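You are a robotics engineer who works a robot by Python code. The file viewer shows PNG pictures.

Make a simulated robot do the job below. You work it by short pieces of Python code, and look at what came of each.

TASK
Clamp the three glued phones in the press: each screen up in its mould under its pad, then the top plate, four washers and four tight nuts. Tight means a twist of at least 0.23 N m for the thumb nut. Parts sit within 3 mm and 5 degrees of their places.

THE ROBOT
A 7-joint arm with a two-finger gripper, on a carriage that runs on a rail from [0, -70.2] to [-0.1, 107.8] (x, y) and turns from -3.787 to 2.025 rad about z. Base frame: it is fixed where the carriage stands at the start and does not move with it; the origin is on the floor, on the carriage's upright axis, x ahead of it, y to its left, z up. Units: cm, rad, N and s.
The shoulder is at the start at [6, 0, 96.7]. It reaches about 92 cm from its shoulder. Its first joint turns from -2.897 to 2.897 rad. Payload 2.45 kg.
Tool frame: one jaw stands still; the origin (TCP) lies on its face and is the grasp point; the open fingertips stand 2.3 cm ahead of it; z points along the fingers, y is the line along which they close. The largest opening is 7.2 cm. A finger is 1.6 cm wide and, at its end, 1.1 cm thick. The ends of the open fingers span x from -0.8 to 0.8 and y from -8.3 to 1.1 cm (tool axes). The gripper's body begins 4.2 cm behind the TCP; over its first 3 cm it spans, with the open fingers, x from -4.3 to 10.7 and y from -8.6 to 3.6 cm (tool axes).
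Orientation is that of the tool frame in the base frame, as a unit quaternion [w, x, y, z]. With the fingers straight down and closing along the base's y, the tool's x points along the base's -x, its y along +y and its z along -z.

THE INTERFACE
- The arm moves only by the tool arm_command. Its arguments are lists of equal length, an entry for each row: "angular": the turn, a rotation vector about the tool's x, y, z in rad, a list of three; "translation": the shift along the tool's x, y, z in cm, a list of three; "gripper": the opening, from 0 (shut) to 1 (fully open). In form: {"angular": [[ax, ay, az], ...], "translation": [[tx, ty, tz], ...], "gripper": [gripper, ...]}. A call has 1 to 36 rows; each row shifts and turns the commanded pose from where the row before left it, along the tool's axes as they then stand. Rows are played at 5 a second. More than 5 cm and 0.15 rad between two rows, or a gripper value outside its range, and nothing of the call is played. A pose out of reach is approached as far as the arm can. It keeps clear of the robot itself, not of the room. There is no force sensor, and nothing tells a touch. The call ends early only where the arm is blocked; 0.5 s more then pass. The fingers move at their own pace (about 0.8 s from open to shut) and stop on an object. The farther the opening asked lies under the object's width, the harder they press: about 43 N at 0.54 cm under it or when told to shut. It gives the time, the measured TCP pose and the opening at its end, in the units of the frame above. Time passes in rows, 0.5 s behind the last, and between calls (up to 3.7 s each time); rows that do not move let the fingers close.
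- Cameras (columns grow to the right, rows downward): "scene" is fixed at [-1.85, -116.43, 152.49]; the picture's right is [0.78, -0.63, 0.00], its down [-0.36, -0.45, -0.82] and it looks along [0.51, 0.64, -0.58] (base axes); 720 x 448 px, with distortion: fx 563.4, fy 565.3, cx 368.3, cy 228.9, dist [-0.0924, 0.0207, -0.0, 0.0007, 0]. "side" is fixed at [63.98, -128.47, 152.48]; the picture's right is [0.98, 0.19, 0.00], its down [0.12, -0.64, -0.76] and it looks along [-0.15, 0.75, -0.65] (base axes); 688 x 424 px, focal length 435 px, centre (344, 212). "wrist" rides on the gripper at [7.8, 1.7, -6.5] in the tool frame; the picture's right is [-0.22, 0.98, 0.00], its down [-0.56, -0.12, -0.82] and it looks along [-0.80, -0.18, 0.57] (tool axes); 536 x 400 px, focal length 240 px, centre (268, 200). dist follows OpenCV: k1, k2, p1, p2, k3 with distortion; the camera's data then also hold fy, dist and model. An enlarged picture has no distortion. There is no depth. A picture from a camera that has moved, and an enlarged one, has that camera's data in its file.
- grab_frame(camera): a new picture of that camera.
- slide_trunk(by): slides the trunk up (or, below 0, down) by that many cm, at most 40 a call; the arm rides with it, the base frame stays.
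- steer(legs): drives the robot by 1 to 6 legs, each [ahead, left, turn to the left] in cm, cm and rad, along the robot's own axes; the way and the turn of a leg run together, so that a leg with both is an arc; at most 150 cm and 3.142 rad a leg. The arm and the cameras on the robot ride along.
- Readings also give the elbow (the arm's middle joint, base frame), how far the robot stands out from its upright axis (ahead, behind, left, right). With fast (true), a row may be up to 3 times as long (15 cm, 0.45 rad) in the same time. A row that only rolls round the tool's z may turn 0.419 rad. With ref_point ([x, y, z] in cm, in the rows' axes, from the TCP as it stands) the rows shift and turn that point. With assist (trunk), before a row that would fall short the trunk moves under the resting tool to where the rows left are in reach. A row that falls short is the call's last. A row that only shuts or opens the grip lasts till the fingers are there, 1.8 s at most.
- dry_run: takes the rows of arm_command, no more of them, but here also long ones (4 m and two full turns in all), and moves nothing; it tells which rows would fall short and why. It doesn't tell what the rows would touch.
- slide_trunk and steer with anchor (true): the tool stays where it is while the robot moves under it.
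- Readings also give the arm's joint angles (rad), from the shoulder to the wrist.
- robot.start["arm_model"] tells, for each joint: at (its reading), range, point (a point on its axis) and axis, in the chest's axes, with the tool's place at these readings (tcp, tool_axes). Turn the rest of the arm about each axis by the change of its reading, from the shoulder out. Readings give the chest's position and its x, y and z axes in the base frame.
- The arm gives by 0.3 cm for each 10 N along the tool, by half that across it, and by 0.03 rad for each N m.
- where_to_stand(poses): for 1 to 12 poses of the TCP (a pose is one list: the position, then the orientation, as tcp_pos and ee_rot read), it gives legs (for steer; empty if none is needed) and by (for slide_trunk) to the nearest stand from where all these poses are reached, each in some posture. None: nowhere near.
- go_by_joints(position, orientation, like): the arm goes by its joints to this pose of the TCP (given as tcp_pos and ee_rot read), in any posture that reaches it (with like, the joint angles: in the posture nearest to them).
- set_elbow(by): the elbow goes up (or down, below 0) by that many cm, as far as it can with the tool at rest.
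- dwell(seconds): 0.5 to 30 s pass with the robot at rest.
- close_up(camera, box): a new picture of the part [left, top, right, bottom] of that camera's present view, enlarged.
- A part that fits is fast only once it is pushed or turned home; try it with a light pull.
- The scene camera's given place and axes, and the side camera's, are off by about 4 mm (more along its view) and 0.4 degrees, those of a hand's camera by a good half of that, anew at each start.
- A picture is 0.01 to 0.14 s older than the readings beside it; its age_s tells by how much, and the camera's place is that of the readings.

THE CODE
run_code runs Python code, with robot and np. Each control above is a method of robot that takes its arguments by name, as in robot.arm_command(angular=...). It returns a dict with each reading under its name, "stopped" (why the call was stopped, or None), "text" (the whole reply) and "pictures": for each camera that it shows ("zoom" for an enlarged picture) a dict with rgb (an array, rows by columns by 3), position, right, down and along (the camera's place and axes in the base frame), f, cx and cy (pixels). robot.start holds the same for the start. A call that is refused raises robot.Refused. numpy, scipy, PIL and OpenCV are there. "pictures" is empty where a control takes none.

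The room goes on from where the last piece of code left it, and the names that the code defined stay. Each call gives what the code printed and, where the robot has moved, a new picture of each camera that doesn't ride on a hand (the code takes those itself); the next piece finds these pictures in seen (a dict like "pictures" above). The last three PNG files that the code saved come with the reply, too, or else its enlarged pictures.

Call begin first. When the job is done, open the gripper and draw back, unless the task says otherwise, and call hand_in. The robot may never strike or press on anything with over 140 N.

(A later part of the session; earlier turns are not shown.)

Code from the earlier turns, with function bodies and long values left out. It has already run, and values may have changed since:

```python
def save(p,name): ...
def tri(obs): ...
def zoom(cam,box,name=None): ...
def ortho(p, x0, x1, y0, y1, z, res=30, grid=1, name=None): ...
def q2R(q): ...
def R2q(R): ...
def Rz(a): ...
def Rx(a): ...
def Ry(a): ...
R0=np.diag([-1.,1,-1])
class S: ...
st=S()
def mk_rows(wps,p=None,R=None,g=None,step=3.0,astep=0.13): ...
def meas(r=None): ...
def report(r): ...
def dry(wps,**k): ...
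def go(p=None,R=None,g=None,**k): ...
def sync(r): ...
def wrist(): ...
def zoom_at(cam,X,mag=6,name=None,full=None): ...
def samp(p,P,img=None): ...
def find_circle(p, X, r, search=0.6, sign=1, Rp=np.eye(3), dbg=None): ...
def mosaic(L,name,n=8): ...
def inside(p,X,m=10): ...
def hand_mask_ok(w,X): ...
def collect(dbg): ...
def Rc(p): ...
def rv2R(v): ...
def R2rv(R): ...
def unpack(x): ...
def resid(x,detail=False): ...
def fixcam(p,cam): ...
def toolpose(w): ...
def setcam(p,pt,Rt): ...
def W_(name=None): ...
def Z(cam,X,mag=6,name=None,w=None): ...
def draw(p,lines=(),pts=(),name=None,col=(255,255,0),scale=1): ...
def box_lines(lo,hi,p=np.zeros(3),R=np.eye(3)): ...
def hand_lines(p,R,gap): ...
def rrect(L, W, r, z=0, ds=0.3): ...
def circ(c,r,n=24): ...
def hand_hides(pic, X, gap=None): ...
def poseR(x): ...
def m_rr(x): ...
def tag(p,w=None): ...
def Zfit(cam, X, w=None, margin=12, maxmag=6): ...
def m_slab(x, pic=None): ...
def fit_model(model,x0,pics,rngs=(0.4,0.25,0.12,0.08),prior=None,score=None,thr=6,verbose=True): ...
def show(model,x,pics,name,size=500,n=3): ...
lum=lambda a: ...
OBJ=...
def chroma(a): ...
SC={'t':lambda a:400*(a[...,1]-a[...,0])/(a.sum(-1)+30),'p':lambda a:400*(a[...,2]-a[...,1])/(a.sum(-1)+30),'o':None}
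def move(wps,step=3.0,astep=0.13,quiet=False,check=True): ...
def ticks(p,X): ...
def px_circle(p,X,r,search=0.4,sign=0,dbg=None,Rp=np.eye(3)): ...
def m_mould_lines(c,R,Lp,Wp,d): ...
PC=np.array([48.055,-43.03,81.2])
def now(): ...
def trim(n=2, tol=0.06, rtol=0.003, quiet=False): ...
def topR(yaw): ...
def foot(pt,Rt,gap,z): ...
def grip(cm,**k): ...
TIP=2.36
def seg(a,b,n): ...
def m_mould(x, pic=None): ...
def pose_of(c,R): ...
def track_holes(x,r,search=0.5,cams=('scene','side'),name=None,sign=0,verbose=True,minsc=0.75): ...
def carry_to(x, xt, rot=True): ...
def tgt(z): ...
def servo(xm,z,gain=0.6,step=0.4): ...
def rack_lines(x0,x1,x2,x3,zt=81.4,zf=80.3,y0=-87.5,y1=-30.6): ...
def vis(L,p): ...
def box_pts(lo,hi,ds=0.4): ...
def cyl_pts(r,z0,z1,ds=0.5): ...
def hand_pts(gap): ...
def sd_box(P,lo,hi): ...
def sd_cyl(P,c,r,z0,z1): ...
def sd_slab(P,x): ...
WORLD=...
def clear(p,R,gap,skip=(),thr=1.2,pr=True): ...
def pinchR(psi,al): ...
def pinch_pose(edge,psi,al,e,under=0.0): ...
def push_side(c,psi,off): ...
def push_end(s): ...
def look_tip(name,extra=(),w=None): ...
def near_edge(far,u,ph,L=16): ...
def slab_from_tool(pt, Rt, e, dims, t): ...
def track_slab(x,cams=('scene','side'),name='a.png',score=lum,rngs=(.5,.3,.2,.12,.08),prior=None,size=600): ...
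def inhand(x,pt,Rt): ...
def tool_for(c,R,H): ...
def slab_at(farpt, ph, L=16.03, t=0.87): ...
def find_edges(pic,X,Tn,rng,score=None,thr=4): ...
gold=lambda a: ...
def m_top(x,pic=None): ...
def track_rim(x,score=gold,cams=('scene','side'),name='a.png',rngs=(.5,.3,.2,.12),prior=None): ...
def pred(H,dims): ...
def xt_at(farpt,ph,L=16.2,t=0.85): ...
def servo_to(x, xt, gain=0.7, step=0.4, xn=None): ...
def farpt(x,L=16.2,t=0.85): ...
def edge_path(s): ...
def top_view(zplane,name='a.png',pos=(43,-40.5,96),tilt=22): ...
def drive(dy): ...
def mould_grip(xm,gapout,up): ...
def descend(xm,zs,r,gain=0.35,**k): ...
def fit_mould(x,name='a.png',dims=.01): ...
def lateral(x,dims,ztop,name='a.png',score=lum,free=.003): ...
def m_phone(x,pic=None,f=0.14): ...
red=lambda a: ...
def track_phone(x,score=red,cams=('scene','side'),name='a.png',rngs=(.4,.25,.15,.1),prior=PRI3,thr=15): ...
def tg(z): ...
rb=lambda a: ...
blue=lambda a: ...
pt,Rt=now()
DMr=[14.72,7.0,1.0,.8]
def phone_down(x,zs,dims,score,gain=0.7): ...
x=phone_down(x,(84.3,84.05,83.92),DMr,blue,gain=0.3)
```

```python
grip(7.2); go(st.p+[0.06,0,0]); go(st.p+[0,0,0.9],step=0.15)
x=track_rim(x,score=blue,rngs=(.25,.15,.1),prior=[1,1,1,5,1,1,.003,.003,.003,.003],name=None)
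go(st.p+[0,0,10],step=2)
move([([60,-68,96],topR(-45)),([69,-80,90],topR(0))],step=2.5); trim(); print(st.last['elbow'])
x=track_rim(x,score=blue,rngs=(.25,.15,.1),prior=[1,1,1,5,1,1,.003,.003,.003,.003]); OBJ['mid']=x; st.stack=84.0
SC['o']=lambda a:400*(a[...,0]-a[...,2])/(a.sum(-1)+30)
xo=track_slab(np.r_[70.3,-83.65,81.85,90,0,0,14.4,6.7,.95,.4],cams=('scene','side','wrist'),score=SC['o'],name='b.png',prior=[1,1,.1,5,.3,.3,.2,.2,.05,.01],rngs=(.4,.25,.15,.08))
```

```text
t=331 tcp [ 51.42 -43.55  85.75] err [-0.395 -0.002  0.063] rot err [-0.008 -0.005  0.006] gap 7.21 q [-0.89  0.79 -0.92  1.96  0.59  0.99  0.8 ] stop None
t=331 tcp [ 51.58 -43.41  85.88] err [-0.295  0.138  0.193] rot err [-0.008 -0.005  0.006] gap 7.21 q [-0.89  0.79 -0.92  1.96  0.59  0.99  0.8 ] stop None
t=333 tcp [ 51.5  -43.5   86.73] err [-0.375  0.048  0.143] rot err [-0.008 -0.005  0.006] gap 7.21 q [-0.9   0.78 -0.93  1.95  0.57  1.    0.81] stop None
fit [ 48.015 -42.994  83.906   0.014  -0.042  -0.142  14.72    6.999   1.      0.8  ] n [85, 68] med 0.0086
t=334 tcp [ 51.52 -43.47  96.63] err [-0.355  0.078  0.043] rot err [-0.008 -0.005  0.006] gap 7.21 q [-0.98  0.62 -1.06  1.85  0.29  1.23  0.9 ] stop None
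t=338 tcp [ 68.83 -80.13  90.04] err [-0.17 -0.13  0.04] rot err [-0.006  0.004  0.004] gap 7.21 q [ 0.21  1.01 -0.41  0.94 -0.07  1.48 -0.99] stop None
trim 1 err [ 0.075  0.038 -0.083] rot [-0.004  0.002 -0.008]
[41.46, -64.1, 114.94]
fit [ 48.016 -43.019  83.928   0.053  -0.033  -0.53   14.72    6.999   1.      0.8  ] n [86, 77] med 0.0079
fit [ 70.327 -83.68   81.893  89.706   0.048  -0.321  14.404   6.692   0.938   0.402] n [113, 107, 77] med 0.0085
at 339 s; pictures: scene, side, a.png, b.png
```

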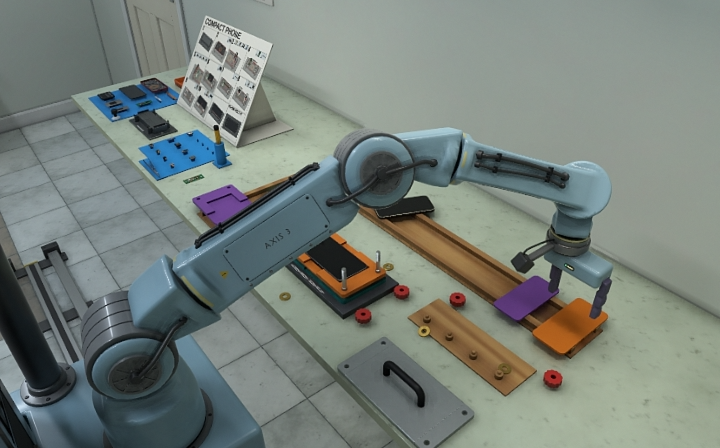

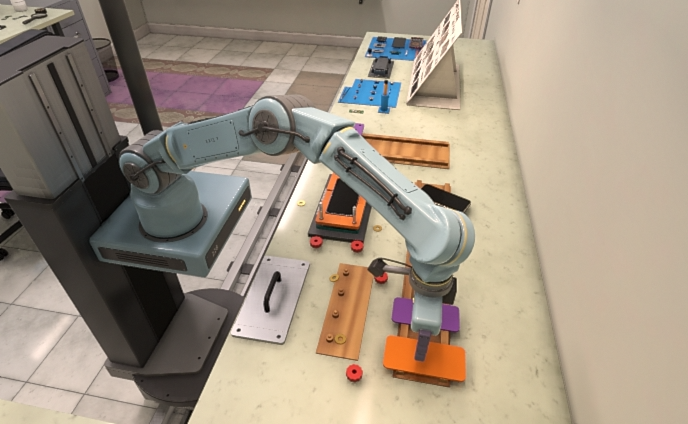

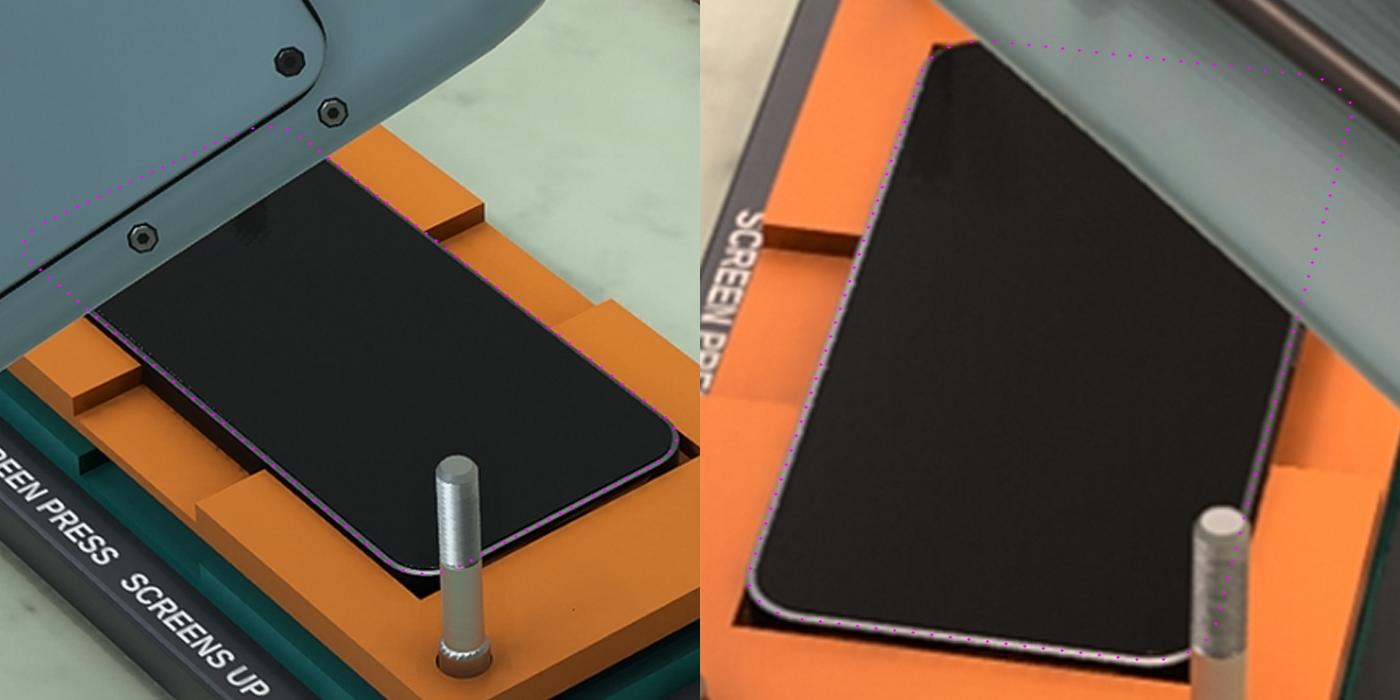

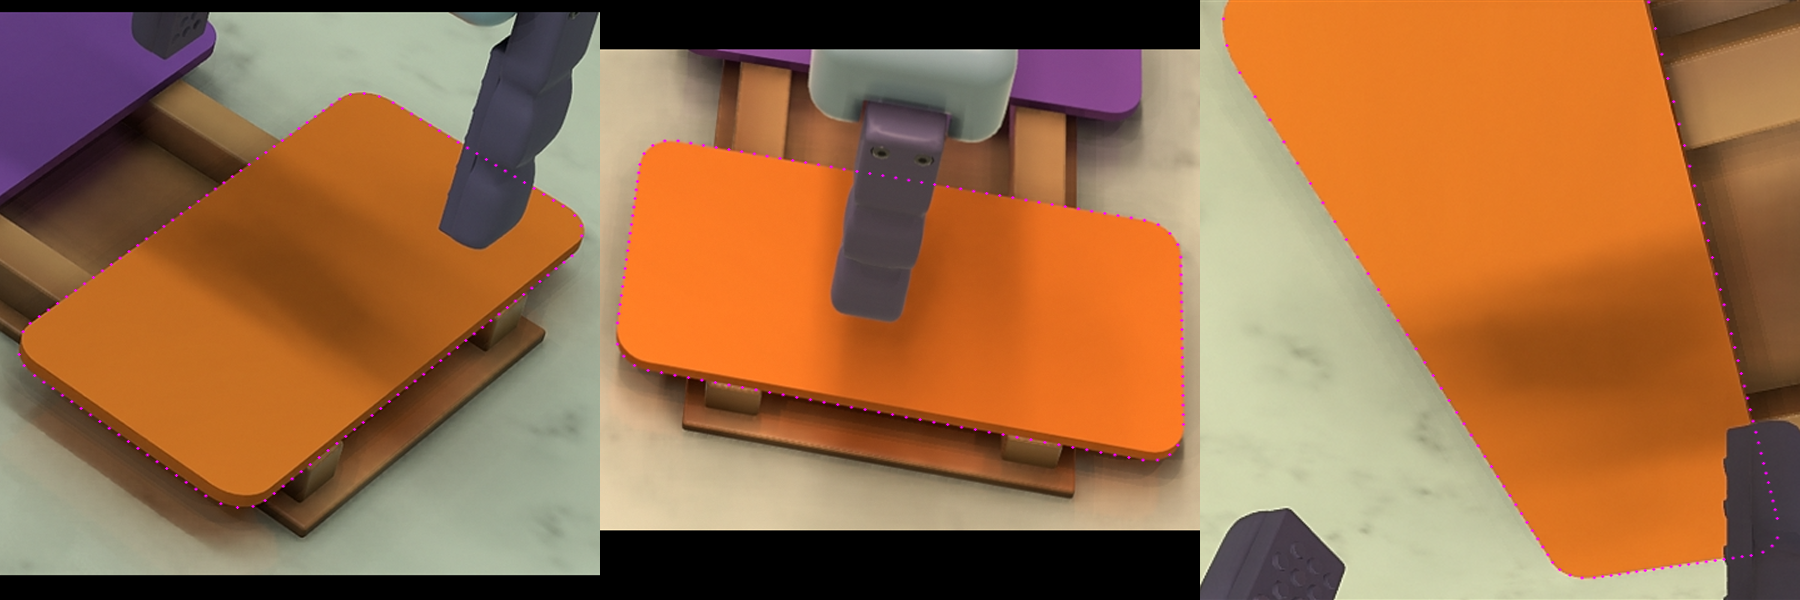

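```python
def pick_pad(xo,W,zt=81.88):
    Rg=topR(xo[3]-90); pg=xo[:3]+Rg[:,1]*(W/2+0.22); pg[2]=zt-0.4+TIP
    go(pg+[0,0,2],Rg,step=1.2); trim(1); go(pg+[0,0,0.7],step=0.4); e=now()[0]-st.p; print(e)
    go(pg-e*0.7,step=0.2); print(now()[0]-pg)
    return pg
pg=pick_pad(xo,6.7)
w=W_(); save(Zfit('wrist',np.array([w['pt']+w['Rt']@[0,1.5,2.5],w['pt']+w['Rt']@[0,-8.5,2.5]]),w),'b.png')
```

```text
t=341 tcp [ 70.2  -80.05  85.7 ] err [-0.146  0.06  -0.14 ] rot err [-0.002  0.002  0.001] gap 7.21 q [ 0.22  1.1  -0.39  0.88 -0.04  1.44 -0.95] stop None
trim 0 err [ 0.126 -0.007  0.133] rot [-0.002  0.001 -0.   ]
t=342 tcp [ 70.4  -80.07  84.75] err [0.054 0.04  0.21 ] rot err [-0.002  0.002  0.001] gap 7.21 q [ 0.22  1.12 -0.39  0.88 -0.04  1.42 -0.94] stop None
[0.097 0.065 0.184]
t=344 tcp [ 70.3  -80.12  83.85] err [0.022 0.036 0.139] rot err [-0.002  0.002 -0.001] gap 7.21 q [ 0.22  1.12 -0.38  0.9  -0.03  1.4  -0.94] stop None
[-0.058 -0.012 -0.013]
at 344 s; pictures: scene, side, b.png
```

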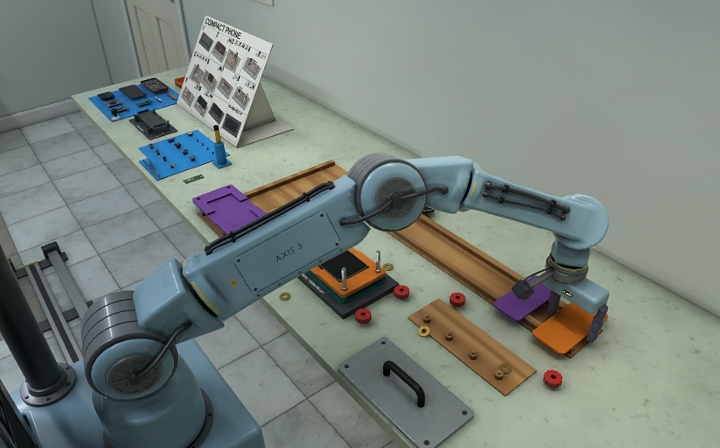

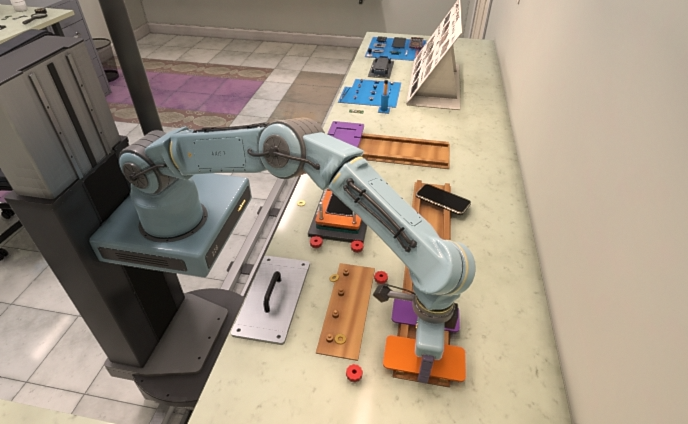

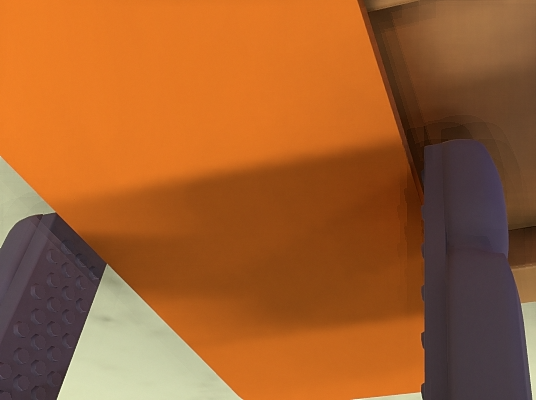

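```python
go(st.p-st.R[:,1]*0.12); grip(6.35)
pt,Rt=now(); xo2=xo.copy(); xo2[:3]+=Rt[:,1]*((pt-xo[:3])@Rt[:,1]-3.33); H=inhand(xo2,pt,Rt)
go(st.p+[0,0,2],step=0.5)
move([(st.p+[-2,0,8],None),([64,-55,94],topR(-60)),([62.5,-43,92],topR(-90))],step=2.5,astep=0.1); print(st.last['elbow'])
DO=[14.4,6.7,.94,.4]
x0=pred(H,DO); xo=track_slab(x0,score=SC['o'],rngs=(.4,.25,.15,.08),prior=[1,1,1,5,.5,.5,.005,.005,.005,.005]); print(x0); pt,Rt=now(); H=inhand(xo,pt,Rt); print(H[0])
```

```text
t=344 tcp [ 70.33 -80.42  83.73] err [ 0.053 -0.144  0.019] rot err [-0.004  0.002  0.001] gap 7.21 q [ 0.23  1.12 -0.38  0.89 -0.03  1.4  -0.94] stop None
t=345 tcp [ 70.33 -80.43  83.73] err [ 0.053 -0.154  0.019] rot err [-0.002  0.    -0.007] gap 6.6 q [ 0.23  1.12 -0.38  0.89 -0.03  1.4  -0.93] stop None
t=346 tcp [ 70.46 -80.29  85.89] err [ 0.183 -0.014  0.179] rot err [ 0.     0.    -0.007] gap 6.6 q [ 0.23  1.11 -0.39  0.87 -0.05  1.45 -0.95] stop None
t=351 tcp [ 62.51 -43.08  92.14] err [ 0.01 -0.08  0.14] rot err [ 0.001 -0.004 -0.008] gap 6.6 q [-0.73  0.89 -0.94  1.48  0.36  1.37  0.85] stop None
[32.51, -35.15, 120.57]
fit [ 59.397 -43.105  90.262  -0.185  -0.075  -0.663  14.4     6.699   0.94    0.4  ] n [84, 69] med 0.0092
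[ 59.262 -43.129  90.266   0.027   0.136  -0.651  14.4     6.7     0.94    0.4  ]
[-0.045 -3.195  1.858]
at 351 s; pictures: scene, side, a.png
```

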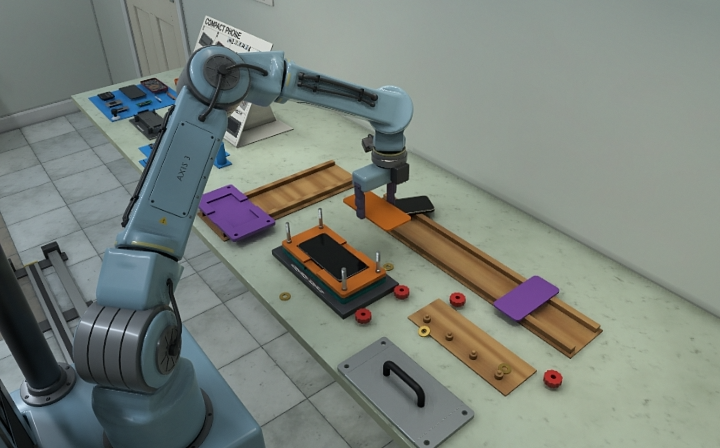

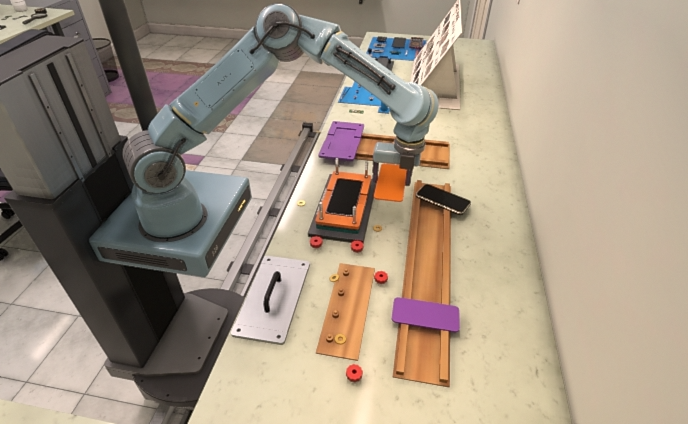

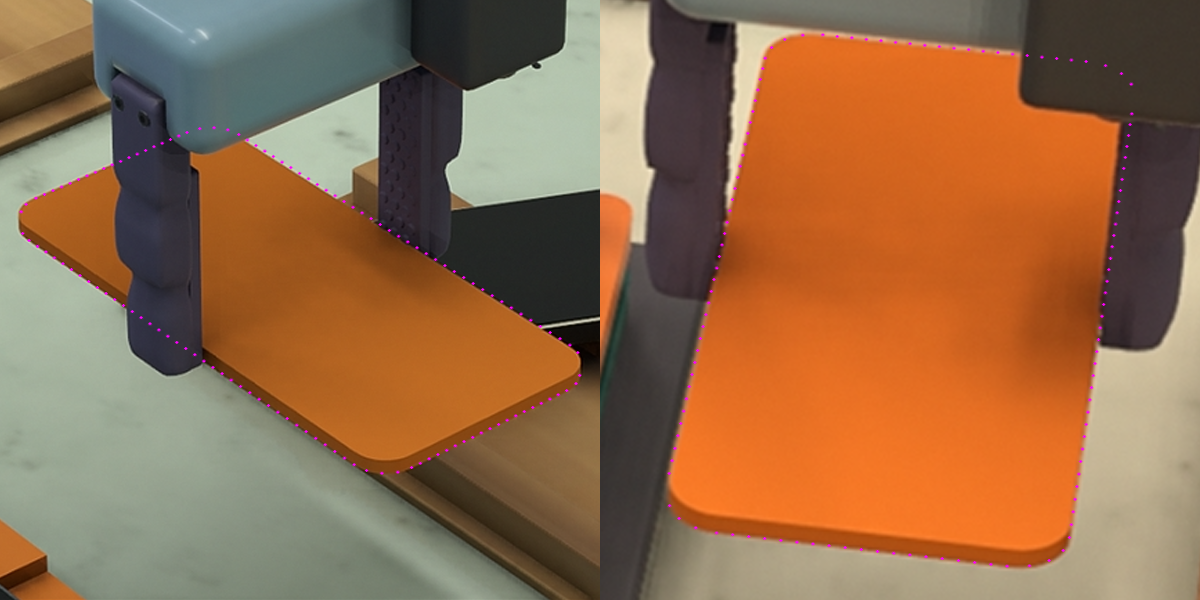

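```python
def pad_est(H,dims,score,name='a.png'):
    x0=pred(H,dims); w=W_(); X,_=m_slab(x0); pics=[Zfit(c,X,w,margin=6) for c in('scene','side')]
    x=fit_model(m_top,x0,pics,rngs=(.15,.1,.07),prior=[.03,.03,.02,.1,.03,.03,.003,.003,.003,.003],score=score,thr=8); show(m_top,x,pics,name,size=750); print('pred',x0[:6]); return x
MC=np.array([48.04,-43.03])
xe=xo.copy(); xe[4:6]*=0.5
p1,R1=carry_to(xe,tg(91.5)); move([(st.p+[0,0,2],None),(p1+[0,0,0.8],R1),(p1,R1)],step=2)
for z in(86.5,85.1,84.7):
    x=pred(H,DO) if z>85.2 else x; t0=tg(x[2]); xe=t0+(x[:6]-t0)*np.array([.7,.7,1,.5,.3,.3]); go(*carry_to(xe,tg(z)),step=1 if z>86 else 0.3); x=pad_est(H,DO,red)
```

```text
t=352 tcp [ 51.35 -42.81  93.28] err [0.197 0.106 0.06 ] rot err [-0.001 -0.    -0.009] gap 6.6 q [-0.98  0.68 -1.03  1.89  0.39  1.16  0.87] stop None
t=354 tcp [ 51.2  -43.11  88.42] err [ 0.125 -0.05   0.169] rot err [-0.002 -0.001 -0.007] gap 6.6 q [-0.94  0.76 -0.98  1.94  0.53  1.06  0.82] stop None
fit [ 48.009 -43.1    86.552   0.011  -0.161  -0.114  14.4     6.7     0.94    0.4  ] n [77, 61] med 0.0102
pred [ 48.028 -43.131  86.532   0.011  -0.162  -0.125]
t=355 tcp [ 51.39 -42.91  87.06] err [0.292 0.103 0.262] rot err [-0.004 -0.    -0.007] gap 6.6 q [-0.92  0.78 -0.96  1.95  0.56  1.03  0.81] stop None
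fit [ 48.112 -42.972  85.15    0.028  -0.257  -0.049  14.4     6.7     0.94    0.4  ] n [70, 55] med 0.0089
pred [ 48.216 -42.903  85.235   0.014  -0.27   -0.054]
t=356 tcp [ 51.38 -42.96  86.56] err [0.332 0.096 0.213] rot err [-0.003 -0.003 -0.008] gap 6.6 q [-0.92  0.79 -0.95  1.95  0.58  1.02  0.8 ] stop None
fit [ 48.083 -42.993  84.634   0.019  -0.136  -0.13   14.4     6.7     0.94    0.4  ] n [77, 64] med 0.0095
pred [ 48.171 -42.971  84.706  -0.005  -0.149  -0.135]
at 356 s; pictures: scene, side, a.png
```

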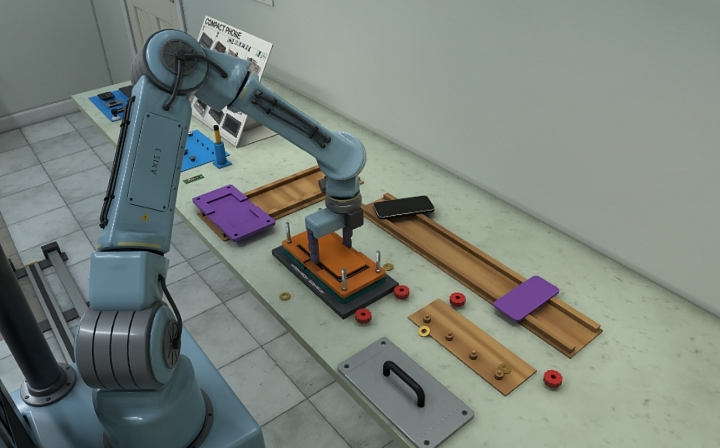

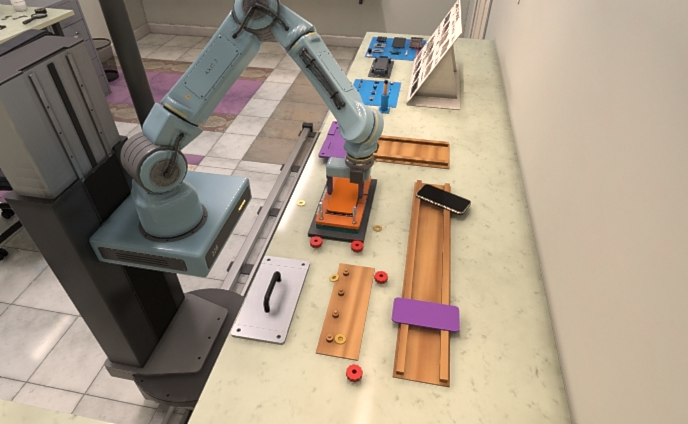

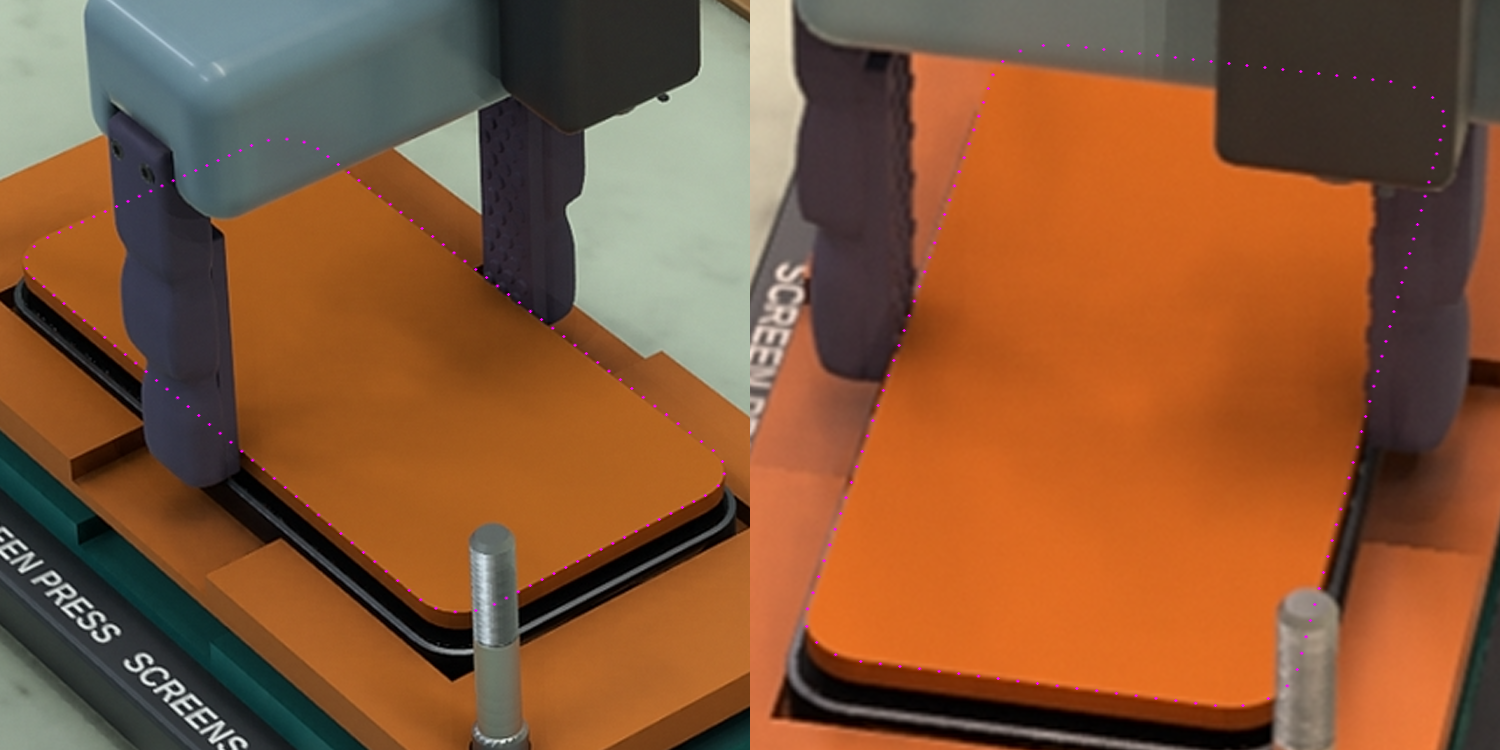

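```python
go(st.p+[-0.02,-0.02,-0.18],step=0.1); x=pad_est(H,DO,red,name=None)
grip(7.2); go(st.p+[0.2,0,0.05]); go(st.p+[0,0,1],step=0.3); go(st.p+[0,0,11],step=2)
go([49,-41,99],topR(-30),step=2.5)
z=top_view(84.36,pos=(49.5,-40.5,99),tilt=22)
x[2]=84.36; x[4:6]=0; w=W_(); pics=[Zfit(c,m_slab(x)[0],w,margin=6) for c in('scene','side')]
x=fit_model(m_top,x,pics,rngs=(.2,.15,.1,.07),prior=[.3,.3,.05,2,.1,.1,.003,.003,.003,.003],score=red,thr=8); show(m_top,x,pics,'b.png',size=750); OBJ['pad_o']=x; st.stack=84.4
```

```text
t=357 tcp [ 51.28 -42.89  86.39] err [0.252 0.186 0.223] rot err [-0.003 -0.003 -0.008] gap 6.6 q [-0.92  0.79 -0.95  1.96  0.58  1.02  0.8 ] stop None
fit [ 48.084 -42.973  84.491   0.037  -0.148  -0.152  14.401   6.7     0.94    0.4  ] n [75, 67] med 0.0103
pred [ 48.134 -42.875  84.556   0.011  -0.17   -0.162]
t=357 tcp [ 51.3  -42.92  86.39] err [0.272 0.156 0.223] rot err [ 0.     0.005 -0.009] gap 7.19 q [-0.91  0.79 -0.94  1.95  0.58  1.03  0.8 ] stop None
t=358 tcp [ 51.72 -42.96  86.34] err [0.492 0.116 0.123] rot err [ 0.     0.005 -0.009] gap 7.19 q [-0.91  0.79 -0.94  1.94  0.58  1.03  0.8 ] stop None
t=359 tcp [ 51.54 -43.11  87.51] err [ 0.312 -0.034  0.293] rot err [ 0.003  0.005 -0.009] gap 7.19 q [-0.92  0.77 -0.96  1.94  0.55  1.05  0.81] stop None
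t=361 tcp [ 51.4  -42.93  98.41] err [0.172 0.146 0.193] rot err [ 0.     0.003 -0.009] gap 7.19 q [-1.01  0.62 -1.09  1.82  0.26  1.3   0.9 ] stop None
t=363 tcp [ 49.29 -40.96  99.15] err [0.29 0.04 0.15] rot err [-0.001  0.004 -0.   ] gap 7.19 q [-0.91  0.44 -0.79  1.87  0.05  1.16  0.17] stop None
t=364 tcp [ 49.83 -40.37  99.12] err [0.33 0.13 0.12] rot err [ 0.001  0.005 -0.006] gap 7.19 q [-0.65  0.57 -0.54  1.62 -0.2   1.72 -0.52] stop None
fit [ 48.019 -42.943  84.338   0.16   -0.028   0.042  14.401   6.701   0.94    0.4  ] n [120, 110] med 0.0006
at 364 s; pictures: scene, side, a.png, b.png
```

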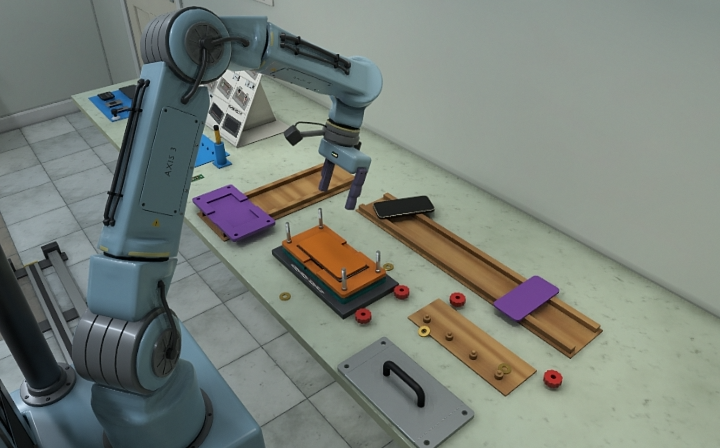

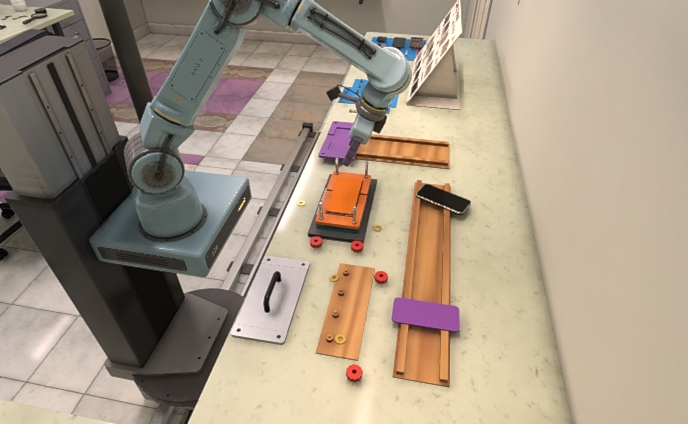

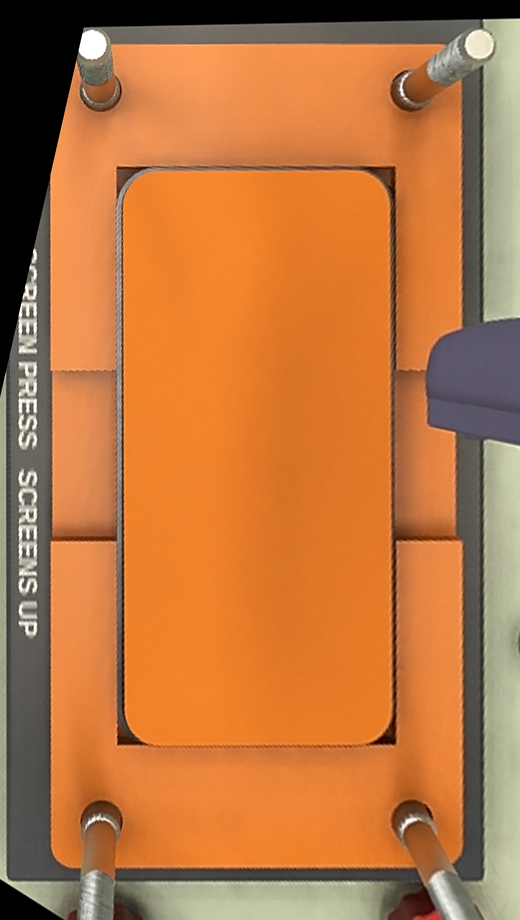

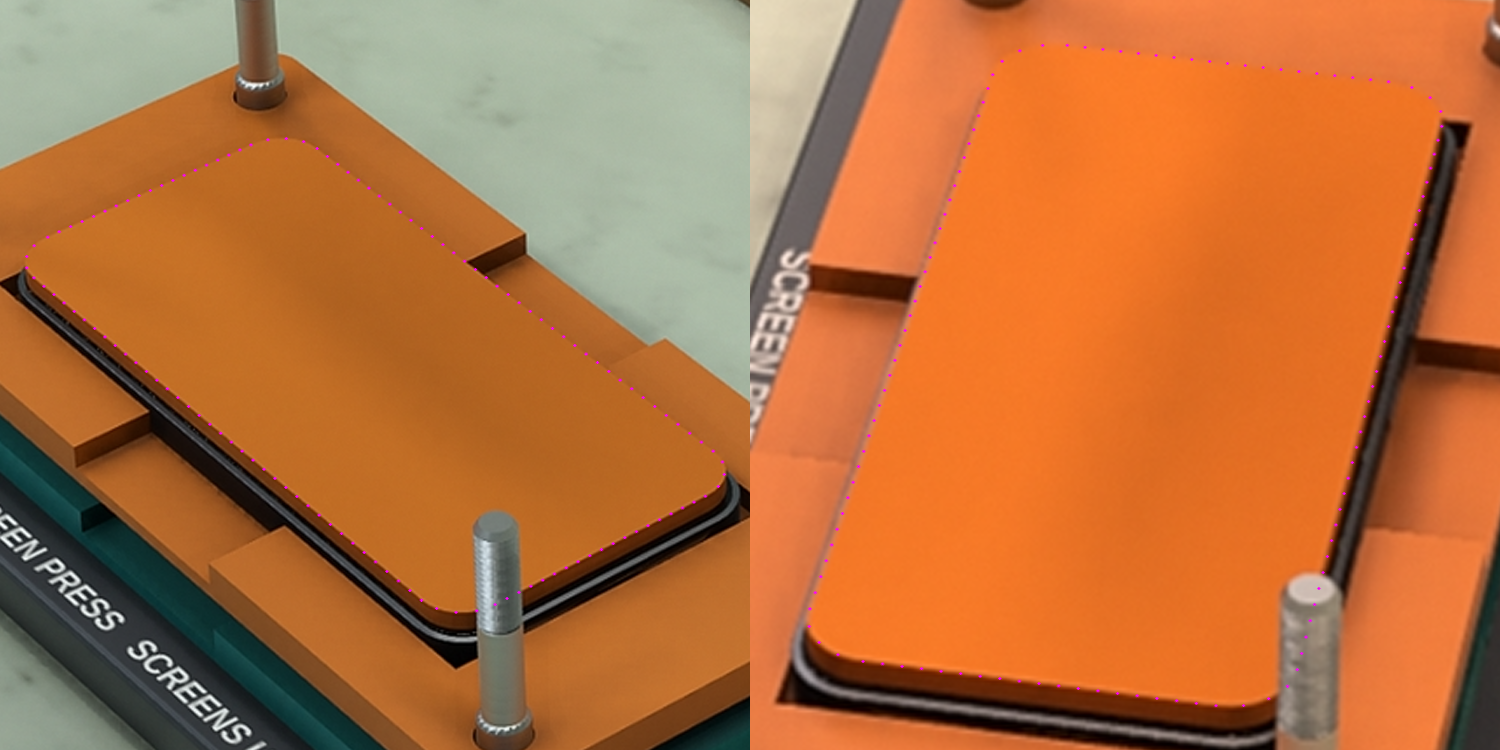

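```python
go([48,-45,100],R0,g=4.9/7.2); drive(14)
go([41.5,-10,96],R0)
xm=track_holes([41.55,-13.04,82.31,0,0,0],0.43,name='a.png')
Rg=Rz(xm[3])@R0; xm[4:6]=0
move([(mould_grip(xm,0.35,6),Rg),(mould_grip(xm,0.35,2.5),Rg)],step=2); trim()
go(mould_grip(xm,0.35,1.0),step=0.8); print(now()[0]-st.p)
go(mould_grip(xm,0.3,0.1),step=0.3); print(now()[0]-st.p)
go(mould_grip(xm,0.02,0.0),step=0.3); print(now()[0]-st.p)
w=W_(); z=Zfit('wrist',np.array([w['pt']+w['Rt']@[0,1.5,2.5],w['pt']+w['Rt']@[0,-6.5,2.5]]),w); save(z,'b.png')
```

```text
t=365 tcp [ 48.38 -45.06  99.97] err [ 0.38 -0.06 -0.03] rot err [ 0.006 -0.    -0.006] gap 4.89 q [-0.75  0.34 -0.65  1.92 -0.05  1.12 -0.32] stop None
[-0.19, -41.15, -0.006] None [ 48.393 -30.817 100.071]
t=370 tcp [ 41.33 -10.24  96.  ] err [-0.17 -0.24  0.  ] rot err [0.004 0.002 0.002] gap 4.89 q [-1.13  0.46 -0.55  1.87  0.03  1.04  0.15] stop None
holes [ 41.544 -13.069  82.321  -0.003   0.006   0.038] n [(0, 'sc'), (0, 'si'), (1, 'sc'), (1, 'si'), (2, 'sc'), (2, 'si'), (3, 'sc'), (3, 'si')] max res 0.007
t=371 tcp [41.35 -2.23 86.84] err [-0.194 -0.111  0.109] rot err [0.004 0.002 0.002] gap 4.89 q [-1.14  0.7  -0.45  1.75  0.18  0.91  0.24] stop None
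trim 1 err [-0.068 -0.058 -0.159] rot [0.002 0.    0.001]
t=373 tcp [41.67 -2.28 85.18] err [ 0.126 -0.161 -0.051] rot err [0.004 0.002 0.   ] gap 4.89 q [-1.12  0.73 -0.44  1.75  0.2   0.88  0.24] stop None
[ 0.138 -0.106 -0.047]
t=374 tcp [41.43 -2.21 84.48] err [-0.114 -0.041  0.149] rot err [0.004 0.002 0.002] gap 4.89 q [-1.12  0.74 -0.43  1.76  0.21  0.86  0.24] stop None
[-0.047 -0.058  0.164]
t=374 tcp [41.51 -2.57 84.24] err [-0.034 -0.121  0.009] rot err [0.004 0.002 0.002] gap 4.89 q [-1.12  0.74 -0.43  1.77  0.22  0.85  0.23] stop None
[-0.027 -0.045  0.056]
at 374 s; pictures: scene, side, a.png, b.png
```

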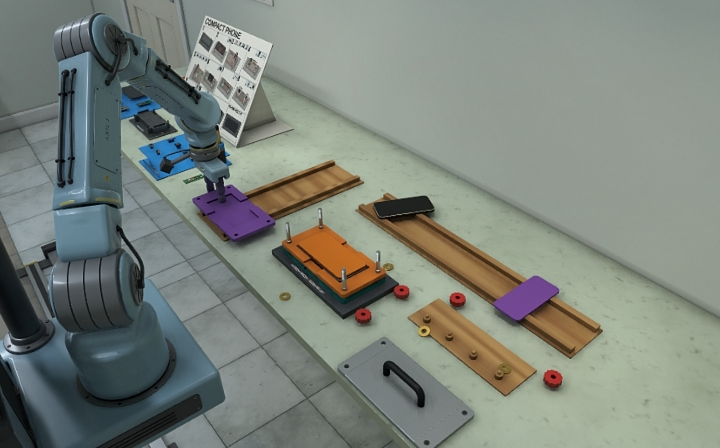

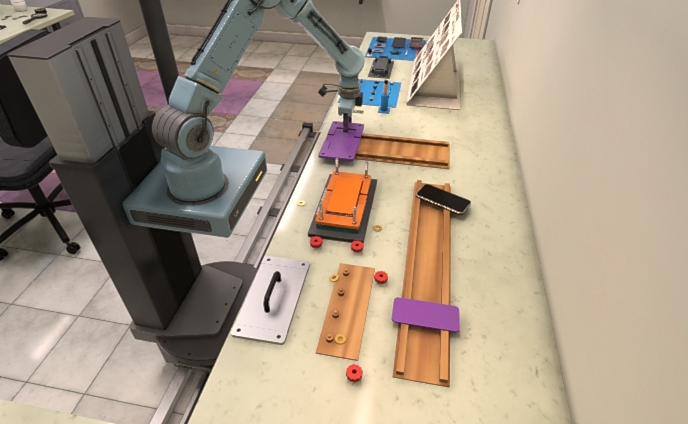

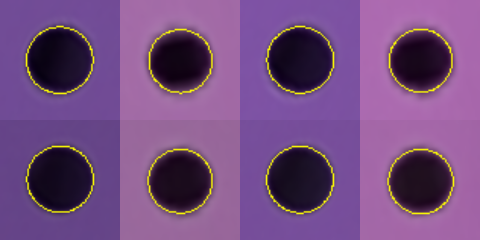

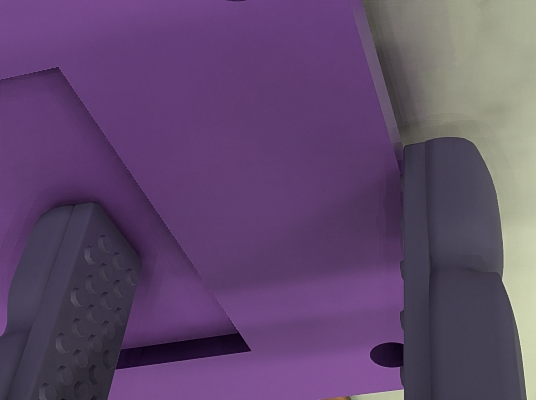

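```python
grip(0)
pt,Rt=now(); H=inhand(xm,pt,Rt)
go(st.p+[0,0,1.5],step=0.4)
xm=track_holes(pred(H,[]),0.43); pt,Rt=now(); H=inhand(xm,pt,Rt); WORLD.pop('mp')
p1,R1=carry_to(xm,tgt(92))
move([(st.p+[0,0,9.5],None),(p1+[0,0,1.2],R1),(p1,R1)],step=2)
xm=track_holes(pred(H,[]),0.43)
for z in(90.9,90.3,89.9,89.62):
    servo(xm,z,0.6); xm=track_holes(tgt(z),0.43,search=0.3,name='a.png')
```

```text
t=375 tcp [41.52 -2.57 84.23] err [-0.024 -0.121 -0.001] rot err [ 0.004  0.002 -0.006] gap 3.78 q [-1.12  0.74 -0.43  1.77  0.22  0.85  0.24] stop None
t=377 tcp [41.58 -2.55 85.74] err [ 0.036 -0.101  0.009] rot err [ 0.004  0.008 -0.006] gap 3.78 q [-1.12  0.72 -0.44  1.76  0.19  0.89  0.24] stop None
holes [ 41.474 -13.013  83.774  -0.463   0.02    0.357] n [(0, 'sc'), (0, 'si'), (1, 'sc'), (1, 'si'), (2, 'sc'), (2, 'si'), (3, 'sc'), (3, 'si')] max res 0.015
t=382 tcp [ 47.96 -32.68  93.91] err [-0.067 -0.215 -0.044] rot err [-0.004  0.004 -0.004] gap 3.78 q [-0.66  0.41 -0.58  2.04  0.08  0.91 -0.35] stop None
holes [ 47.981 -43.138  91.933   0.138  -0.264  -0.136] n [(0, 'sc'), (0, 'si'), (1, 'si'), (2, 'sc'), (2, 'si'), (3, 'sc'), (3, 'si')] max res 0.007
t=383 tcp [ 48.05 -32.55  92.98] err [-0.04  -0.144  0.03 ] rot err [-0.     0.003 -0.003] gap 3.78 q [-0.65  0.43 -0.56  2.05  0.1   0.88 -0.36] stop None
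holes [ 48.006 -43.062  91.002   0.173  -0.046  -0.167] n [(0, 'sc'), (0, 'si'), (1, 'si'), (2, 'sc'), (2, 'si'), (3, 'sc'), (3, 'si')] max res 0.005
t=383 tcp [ 48.1  -32.44  92.29] err [-0.042 -0.052  0.037] rot err [-0.001  0.003 -0.001] gap 3.78 q [-0.64  0.44 -0.56  2.05  0.12  0.86 -0.36] stop None
holes [ 48.07  -42.961  90.238   0.15   -0.06   -0.098] n [(0, 'sc'), (0, 'si'), (1, 'si'), (2, 'sc'), (2, 'si'), (3, 'sc'), (3, 'si')] max res 0.006
t=384 tcp [ 48.   -32.41  91.79] err [-0.152  0.021 -0.131] rot err [-0.001  0.     0.001] gap 3.78 q [-0.63  0.45 -0.55  2.06  0.13  0.84 -0.37] stop None
holes [ 48.007 -43.047  89.899   0.154  -0.04   -0.138] n [(0, 'sc'), (0, 'si'), (1, 'si'), (2, 'sc'), (2, 'si'), (3, 'sc'), (3, 'si')] max res 0.005
t=384 tcp [ 48.17 -32.45  91.71] err [-0.03  -0.028  0.064] rot err [-0.002 -0.001  0.002] gap 3.78 q [-0.63  0.45 -0.55  2.05  0.14  0.84 -0.37] stop None
holes [ 48.164 -43.003  89.669   0.136  -0.022  -0.167] n [(0, 'sc'), (0, 'si'), (1, 'si'), (2, 'sc'), (2, 'si'), (3, 'sc'), (3, 'si')] max res 0.007
at 384 s; pictures: scene, side, a.png
```

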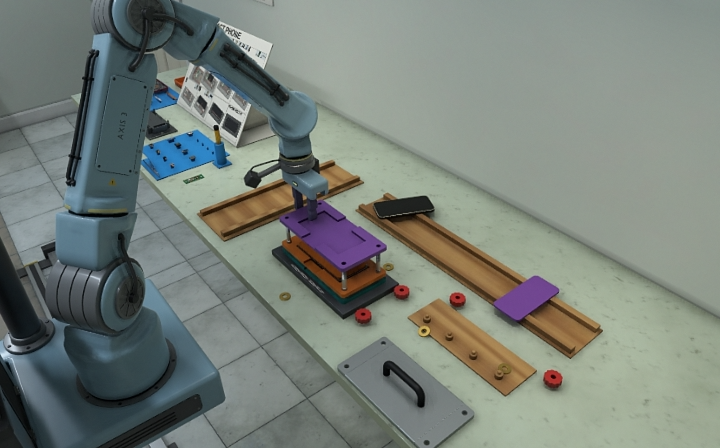

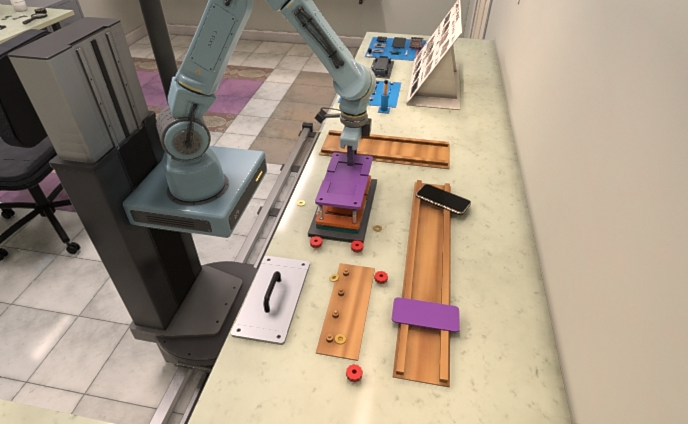

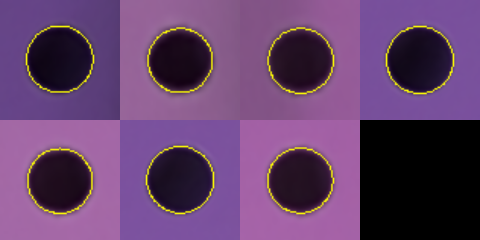

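```python
servo(xm,89.55,0.5); xm=track_holes(tgt(89.55),0.43,search=0.3)
xm=descend(xm,(89.3,89.05,88.6,87.8,86.9,86.1,85.55),0.43,gain=0.3)
Z('side',PC+[0,0,4],4,name='b.png')
```

```text
t=385 tcp [ 48.12 -32.49  91.67] err [-0.041 -0.054  0.14 ] rot err [-0.002  0.001 -0.004] gap 3.78 q [-0.63  0.46 -0.55  2.05  0.14  0.84 -0.36] stop None
holes [ 48.011 -43.063  89.65   -0.306  -0.115   0.098] n [(0, 'sc'), (0, 'si'), (1, 'si'), (2, 'sc'), (2, 'si'), (3, 'sc'), (3, 'si')] max res 0.006
t=386 tcp [ 48.09 -32.45  91.07] err [-0.066 -0.023 -0.116] rot err [-0.003  0.004 -0.004] gap 3.78 q [-0.62  0.46 -0.54  2.06  0.15  0.83 -0.37] stop None
holes [ 48.043 -43.028  89.14   -0.183  -0.004   0.105] n [(0, 'sc'), (0, 'si'), (1, 'si'), (2, 'sc'), (2, 'si'), (3, 'sc'), (3, 'si')] max res 0.008
t=386 tcp [ 48.09 -32.45  91.07] err [-0.059 -0.022 -0.026] rot err [-0.003  0.002 -0.005] gap 3.78 q [-0.62  0.46 -0.54  2.06  0.15  0.83 -0.37] stop None
holes [ 48.043 -43.03   89.143  -0.181   0.066   0.071] n [(0, 'sc'), (0, 'si'), (1, 'si'), (2, 'sc'), (2, 'si'), (3, 'sc'), (3, 'si')] max res 0.007
t=387 tcp [ 48.05 -32.57  90.48] err [-0.092 -0.143 -0.069] rot err [-0.002  0.003 -0.008] gap 3.78 q [-0.62  0.47 -0.53  2.06  0.16  0.81 -0.37] stop None
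holes [ 48.032 -42.99   88.537  -0.334   0.125  -0.009] n [(0, 'sc'), (1, 'si'), (2, 'sc'), (2, 'si'), (3, 'sc'), (3, 'si')] max res 0.02
t=388 tcp [ 48.17 -32.6   89.81] err [ 0.04  -0.162  0.005] rot err [-0.002  0.011 -0.004] gap 3.78 q [-0.61  0.49 -0.52  2.07  0.18  0.8  -0.38] stop None
holes [ 48.095 -43.035  87.843  -0.051  -0.122   0.191] n [(0, 'sc'), (0, 'si'), (1, 'si'), (2, 'sc'), (2, 'si'), (3, 'sc'), (3, 'si')] max res 0.053
t=389 tcp [ 48.07 -32.63  88.89] err [-0.043 -0.193  0.021] rot err [-0.     0.008 -0.002] gap 3.78 q [-0.59  0.5  -0.5   2.08  0.21  0.76 -0.39] stop None
holes [ 48.104 -43.044  86.805   0.03    0.18   -0.103] n [(0, 'sc'), (0, 'si'), (1, 'si'), (2, 'sc'), (2, 'si'), (3, 'sc'), (3, 'si')] max res 0.034
t=390 tcp [ 48.07 -32.59  88.08] err [-0.031 -0.159 -0.073] rot err [0.003 0.001 0.   ] gap 3.78 q [-0.58  0.51 -0.49  2.09  0.22  0.74 -0.4 ] stop None
holes [ 48.062 -43.115  86.222   0.307   0.636   0.211] n [(0, 'sc'), (0, 'si'), (1, 'si'), (2, 'sc'), (2, 'si'), (3, 'sc'), (3, 'si')] max res 0.083
t=392 tcp [ 47.97 -32.56  87.43] err [-0.144 -0.161 -0.016] rot err [0.006 0.002 0.002] gap 3.78 q [-0.57  0.53 -0.48  2.09  0.24  0.72 -0.4 ] stop None
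holes [ 48.052 -43.054  85.402   0.195   0.175  -0.012] n [(0, 'sc'), (0, 'si'), (1, 'si'), (2, 'sc'), (2, 'si'), (3, 'sc'), (3, 'si')] max res 0.011
at 392 s; pictures: scene, side, a.png, b.png
```

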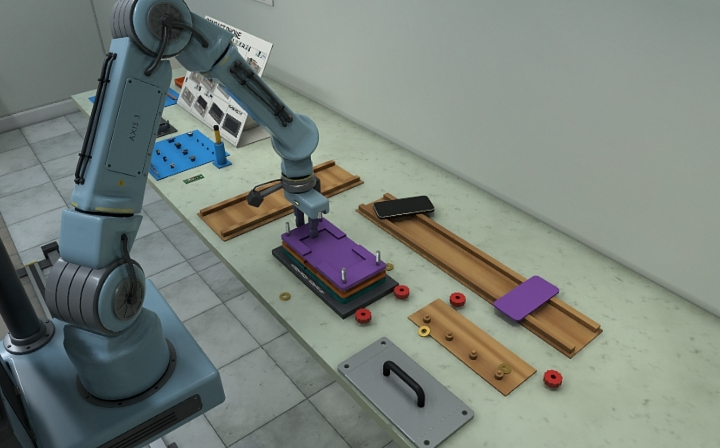

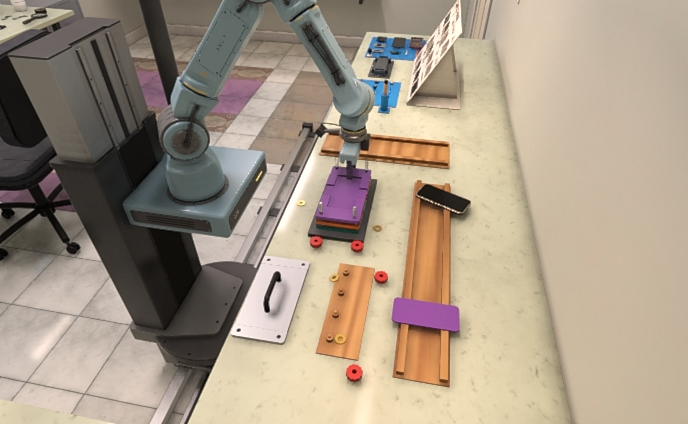

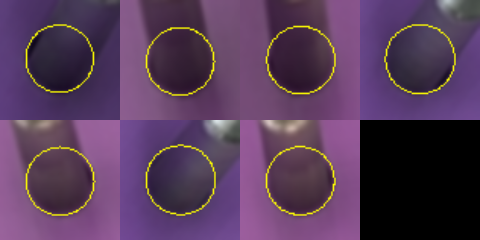

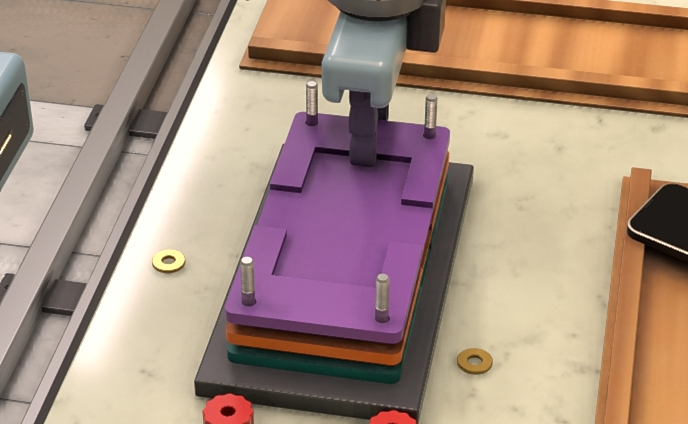

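```python
go(st.p+[0,0,-0.17],step=0.1)
grip(4.8); go(st.p+[0,0.2,0]); go(st.p+[0,0,1.5],step=0.5); go(st.p+[0,0,9],step=2)
OBJ['mp']=fit_mould(np.r_[tgt(85.25),21.2,10.6,13.3,6.5,.43],dims=.1); st.stack=85.3
Rg=topR(64.7-90); move([([62,-34,97],Rg,1.0),([70,-32.5,92],Rg)],step=2.5); trim(1)
lumr=lambda a:a.mean(-1); lumr.ridge=True
x=track_rim(np.r_[72.6,-36.95,82.25,64.7,0,0,13.1,6.3,.95,.8],score=blue,name='b.png',cams=('scene','side','wrist'),rngs=(.4,.3,.2,.12,.1),prior=[1,1,1,5,1,1,.2,.2,.1,.005])
```

```text
t=392 tcp [ 48.1  -32.56  87.24] err [-0.014 -0.161 -0.036] rot err [ 0.004  0.002 -0.   ] gap 3.78 q [-0.58  0.53 -0.48  2.09  0.24  0.71 -0.4 ] stop None
t=393 tcp [ 48.1  -32.51  87.23] err [-0.014 -0.111 -0.046] rot err [-0.     0.006 -0.   ] gap 4.82 q [-0.58  0.53 -0.48  2.09  0.24  0.71 -0.39] stop None
t=394 tcp [ 47.97 -32.2   87.18] err [-0.144 -0.001 -0.096] rot err [-0.     0.006 -0.   ] gap 4.82 q [-0.58  0.53 -0.48  2.09  0.24  0.72 -0.39] stop None
t=394 tcp [ 48.03 -32.43  88.75] err [-0.084 -0.231 -0.026] rot err [-0.     0.006 -0.   ] gap 4.82 q [-0.6   0.5  -0.5   2.08  0.2   0.76 -0.38] stop None
t=396 tcp [ 48.04 -32.42  97.77] err [-0.074 -0.221 -0.006] rot err [-0.     0.006 -0.002] gap 4.82 q [-0.69  0.36 -0.61  1.98 -0.02  1.04 -0.34] stop None
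fit [ 48.055 -43.046  85.161   0.123  -0.086   0.155  21.2    10.606  13.487   6.499   0.439] n [239, 241] med 0.0009
t=398 tcp [ 69.98 -32.78  91.87] err [-0.02 -0.28 -0.13] rot err [ 0.002  0.002 -0.004] gap 7.21 q [-0.4   0.94 -0.59  1.13  0.08  1.44 -0.13] stop None
trim 0 err [-0.028  0.031 -0.044] rot [0.002 0.003 0.004]
fit [ 72.78  -36.778  82.228  65.001  -0.143  -0.436  13.311   6.299   1.025   0.8  ] n [80, 100, 74] med 0.0094
at 399 s; pictures: scene, side, a.png
```

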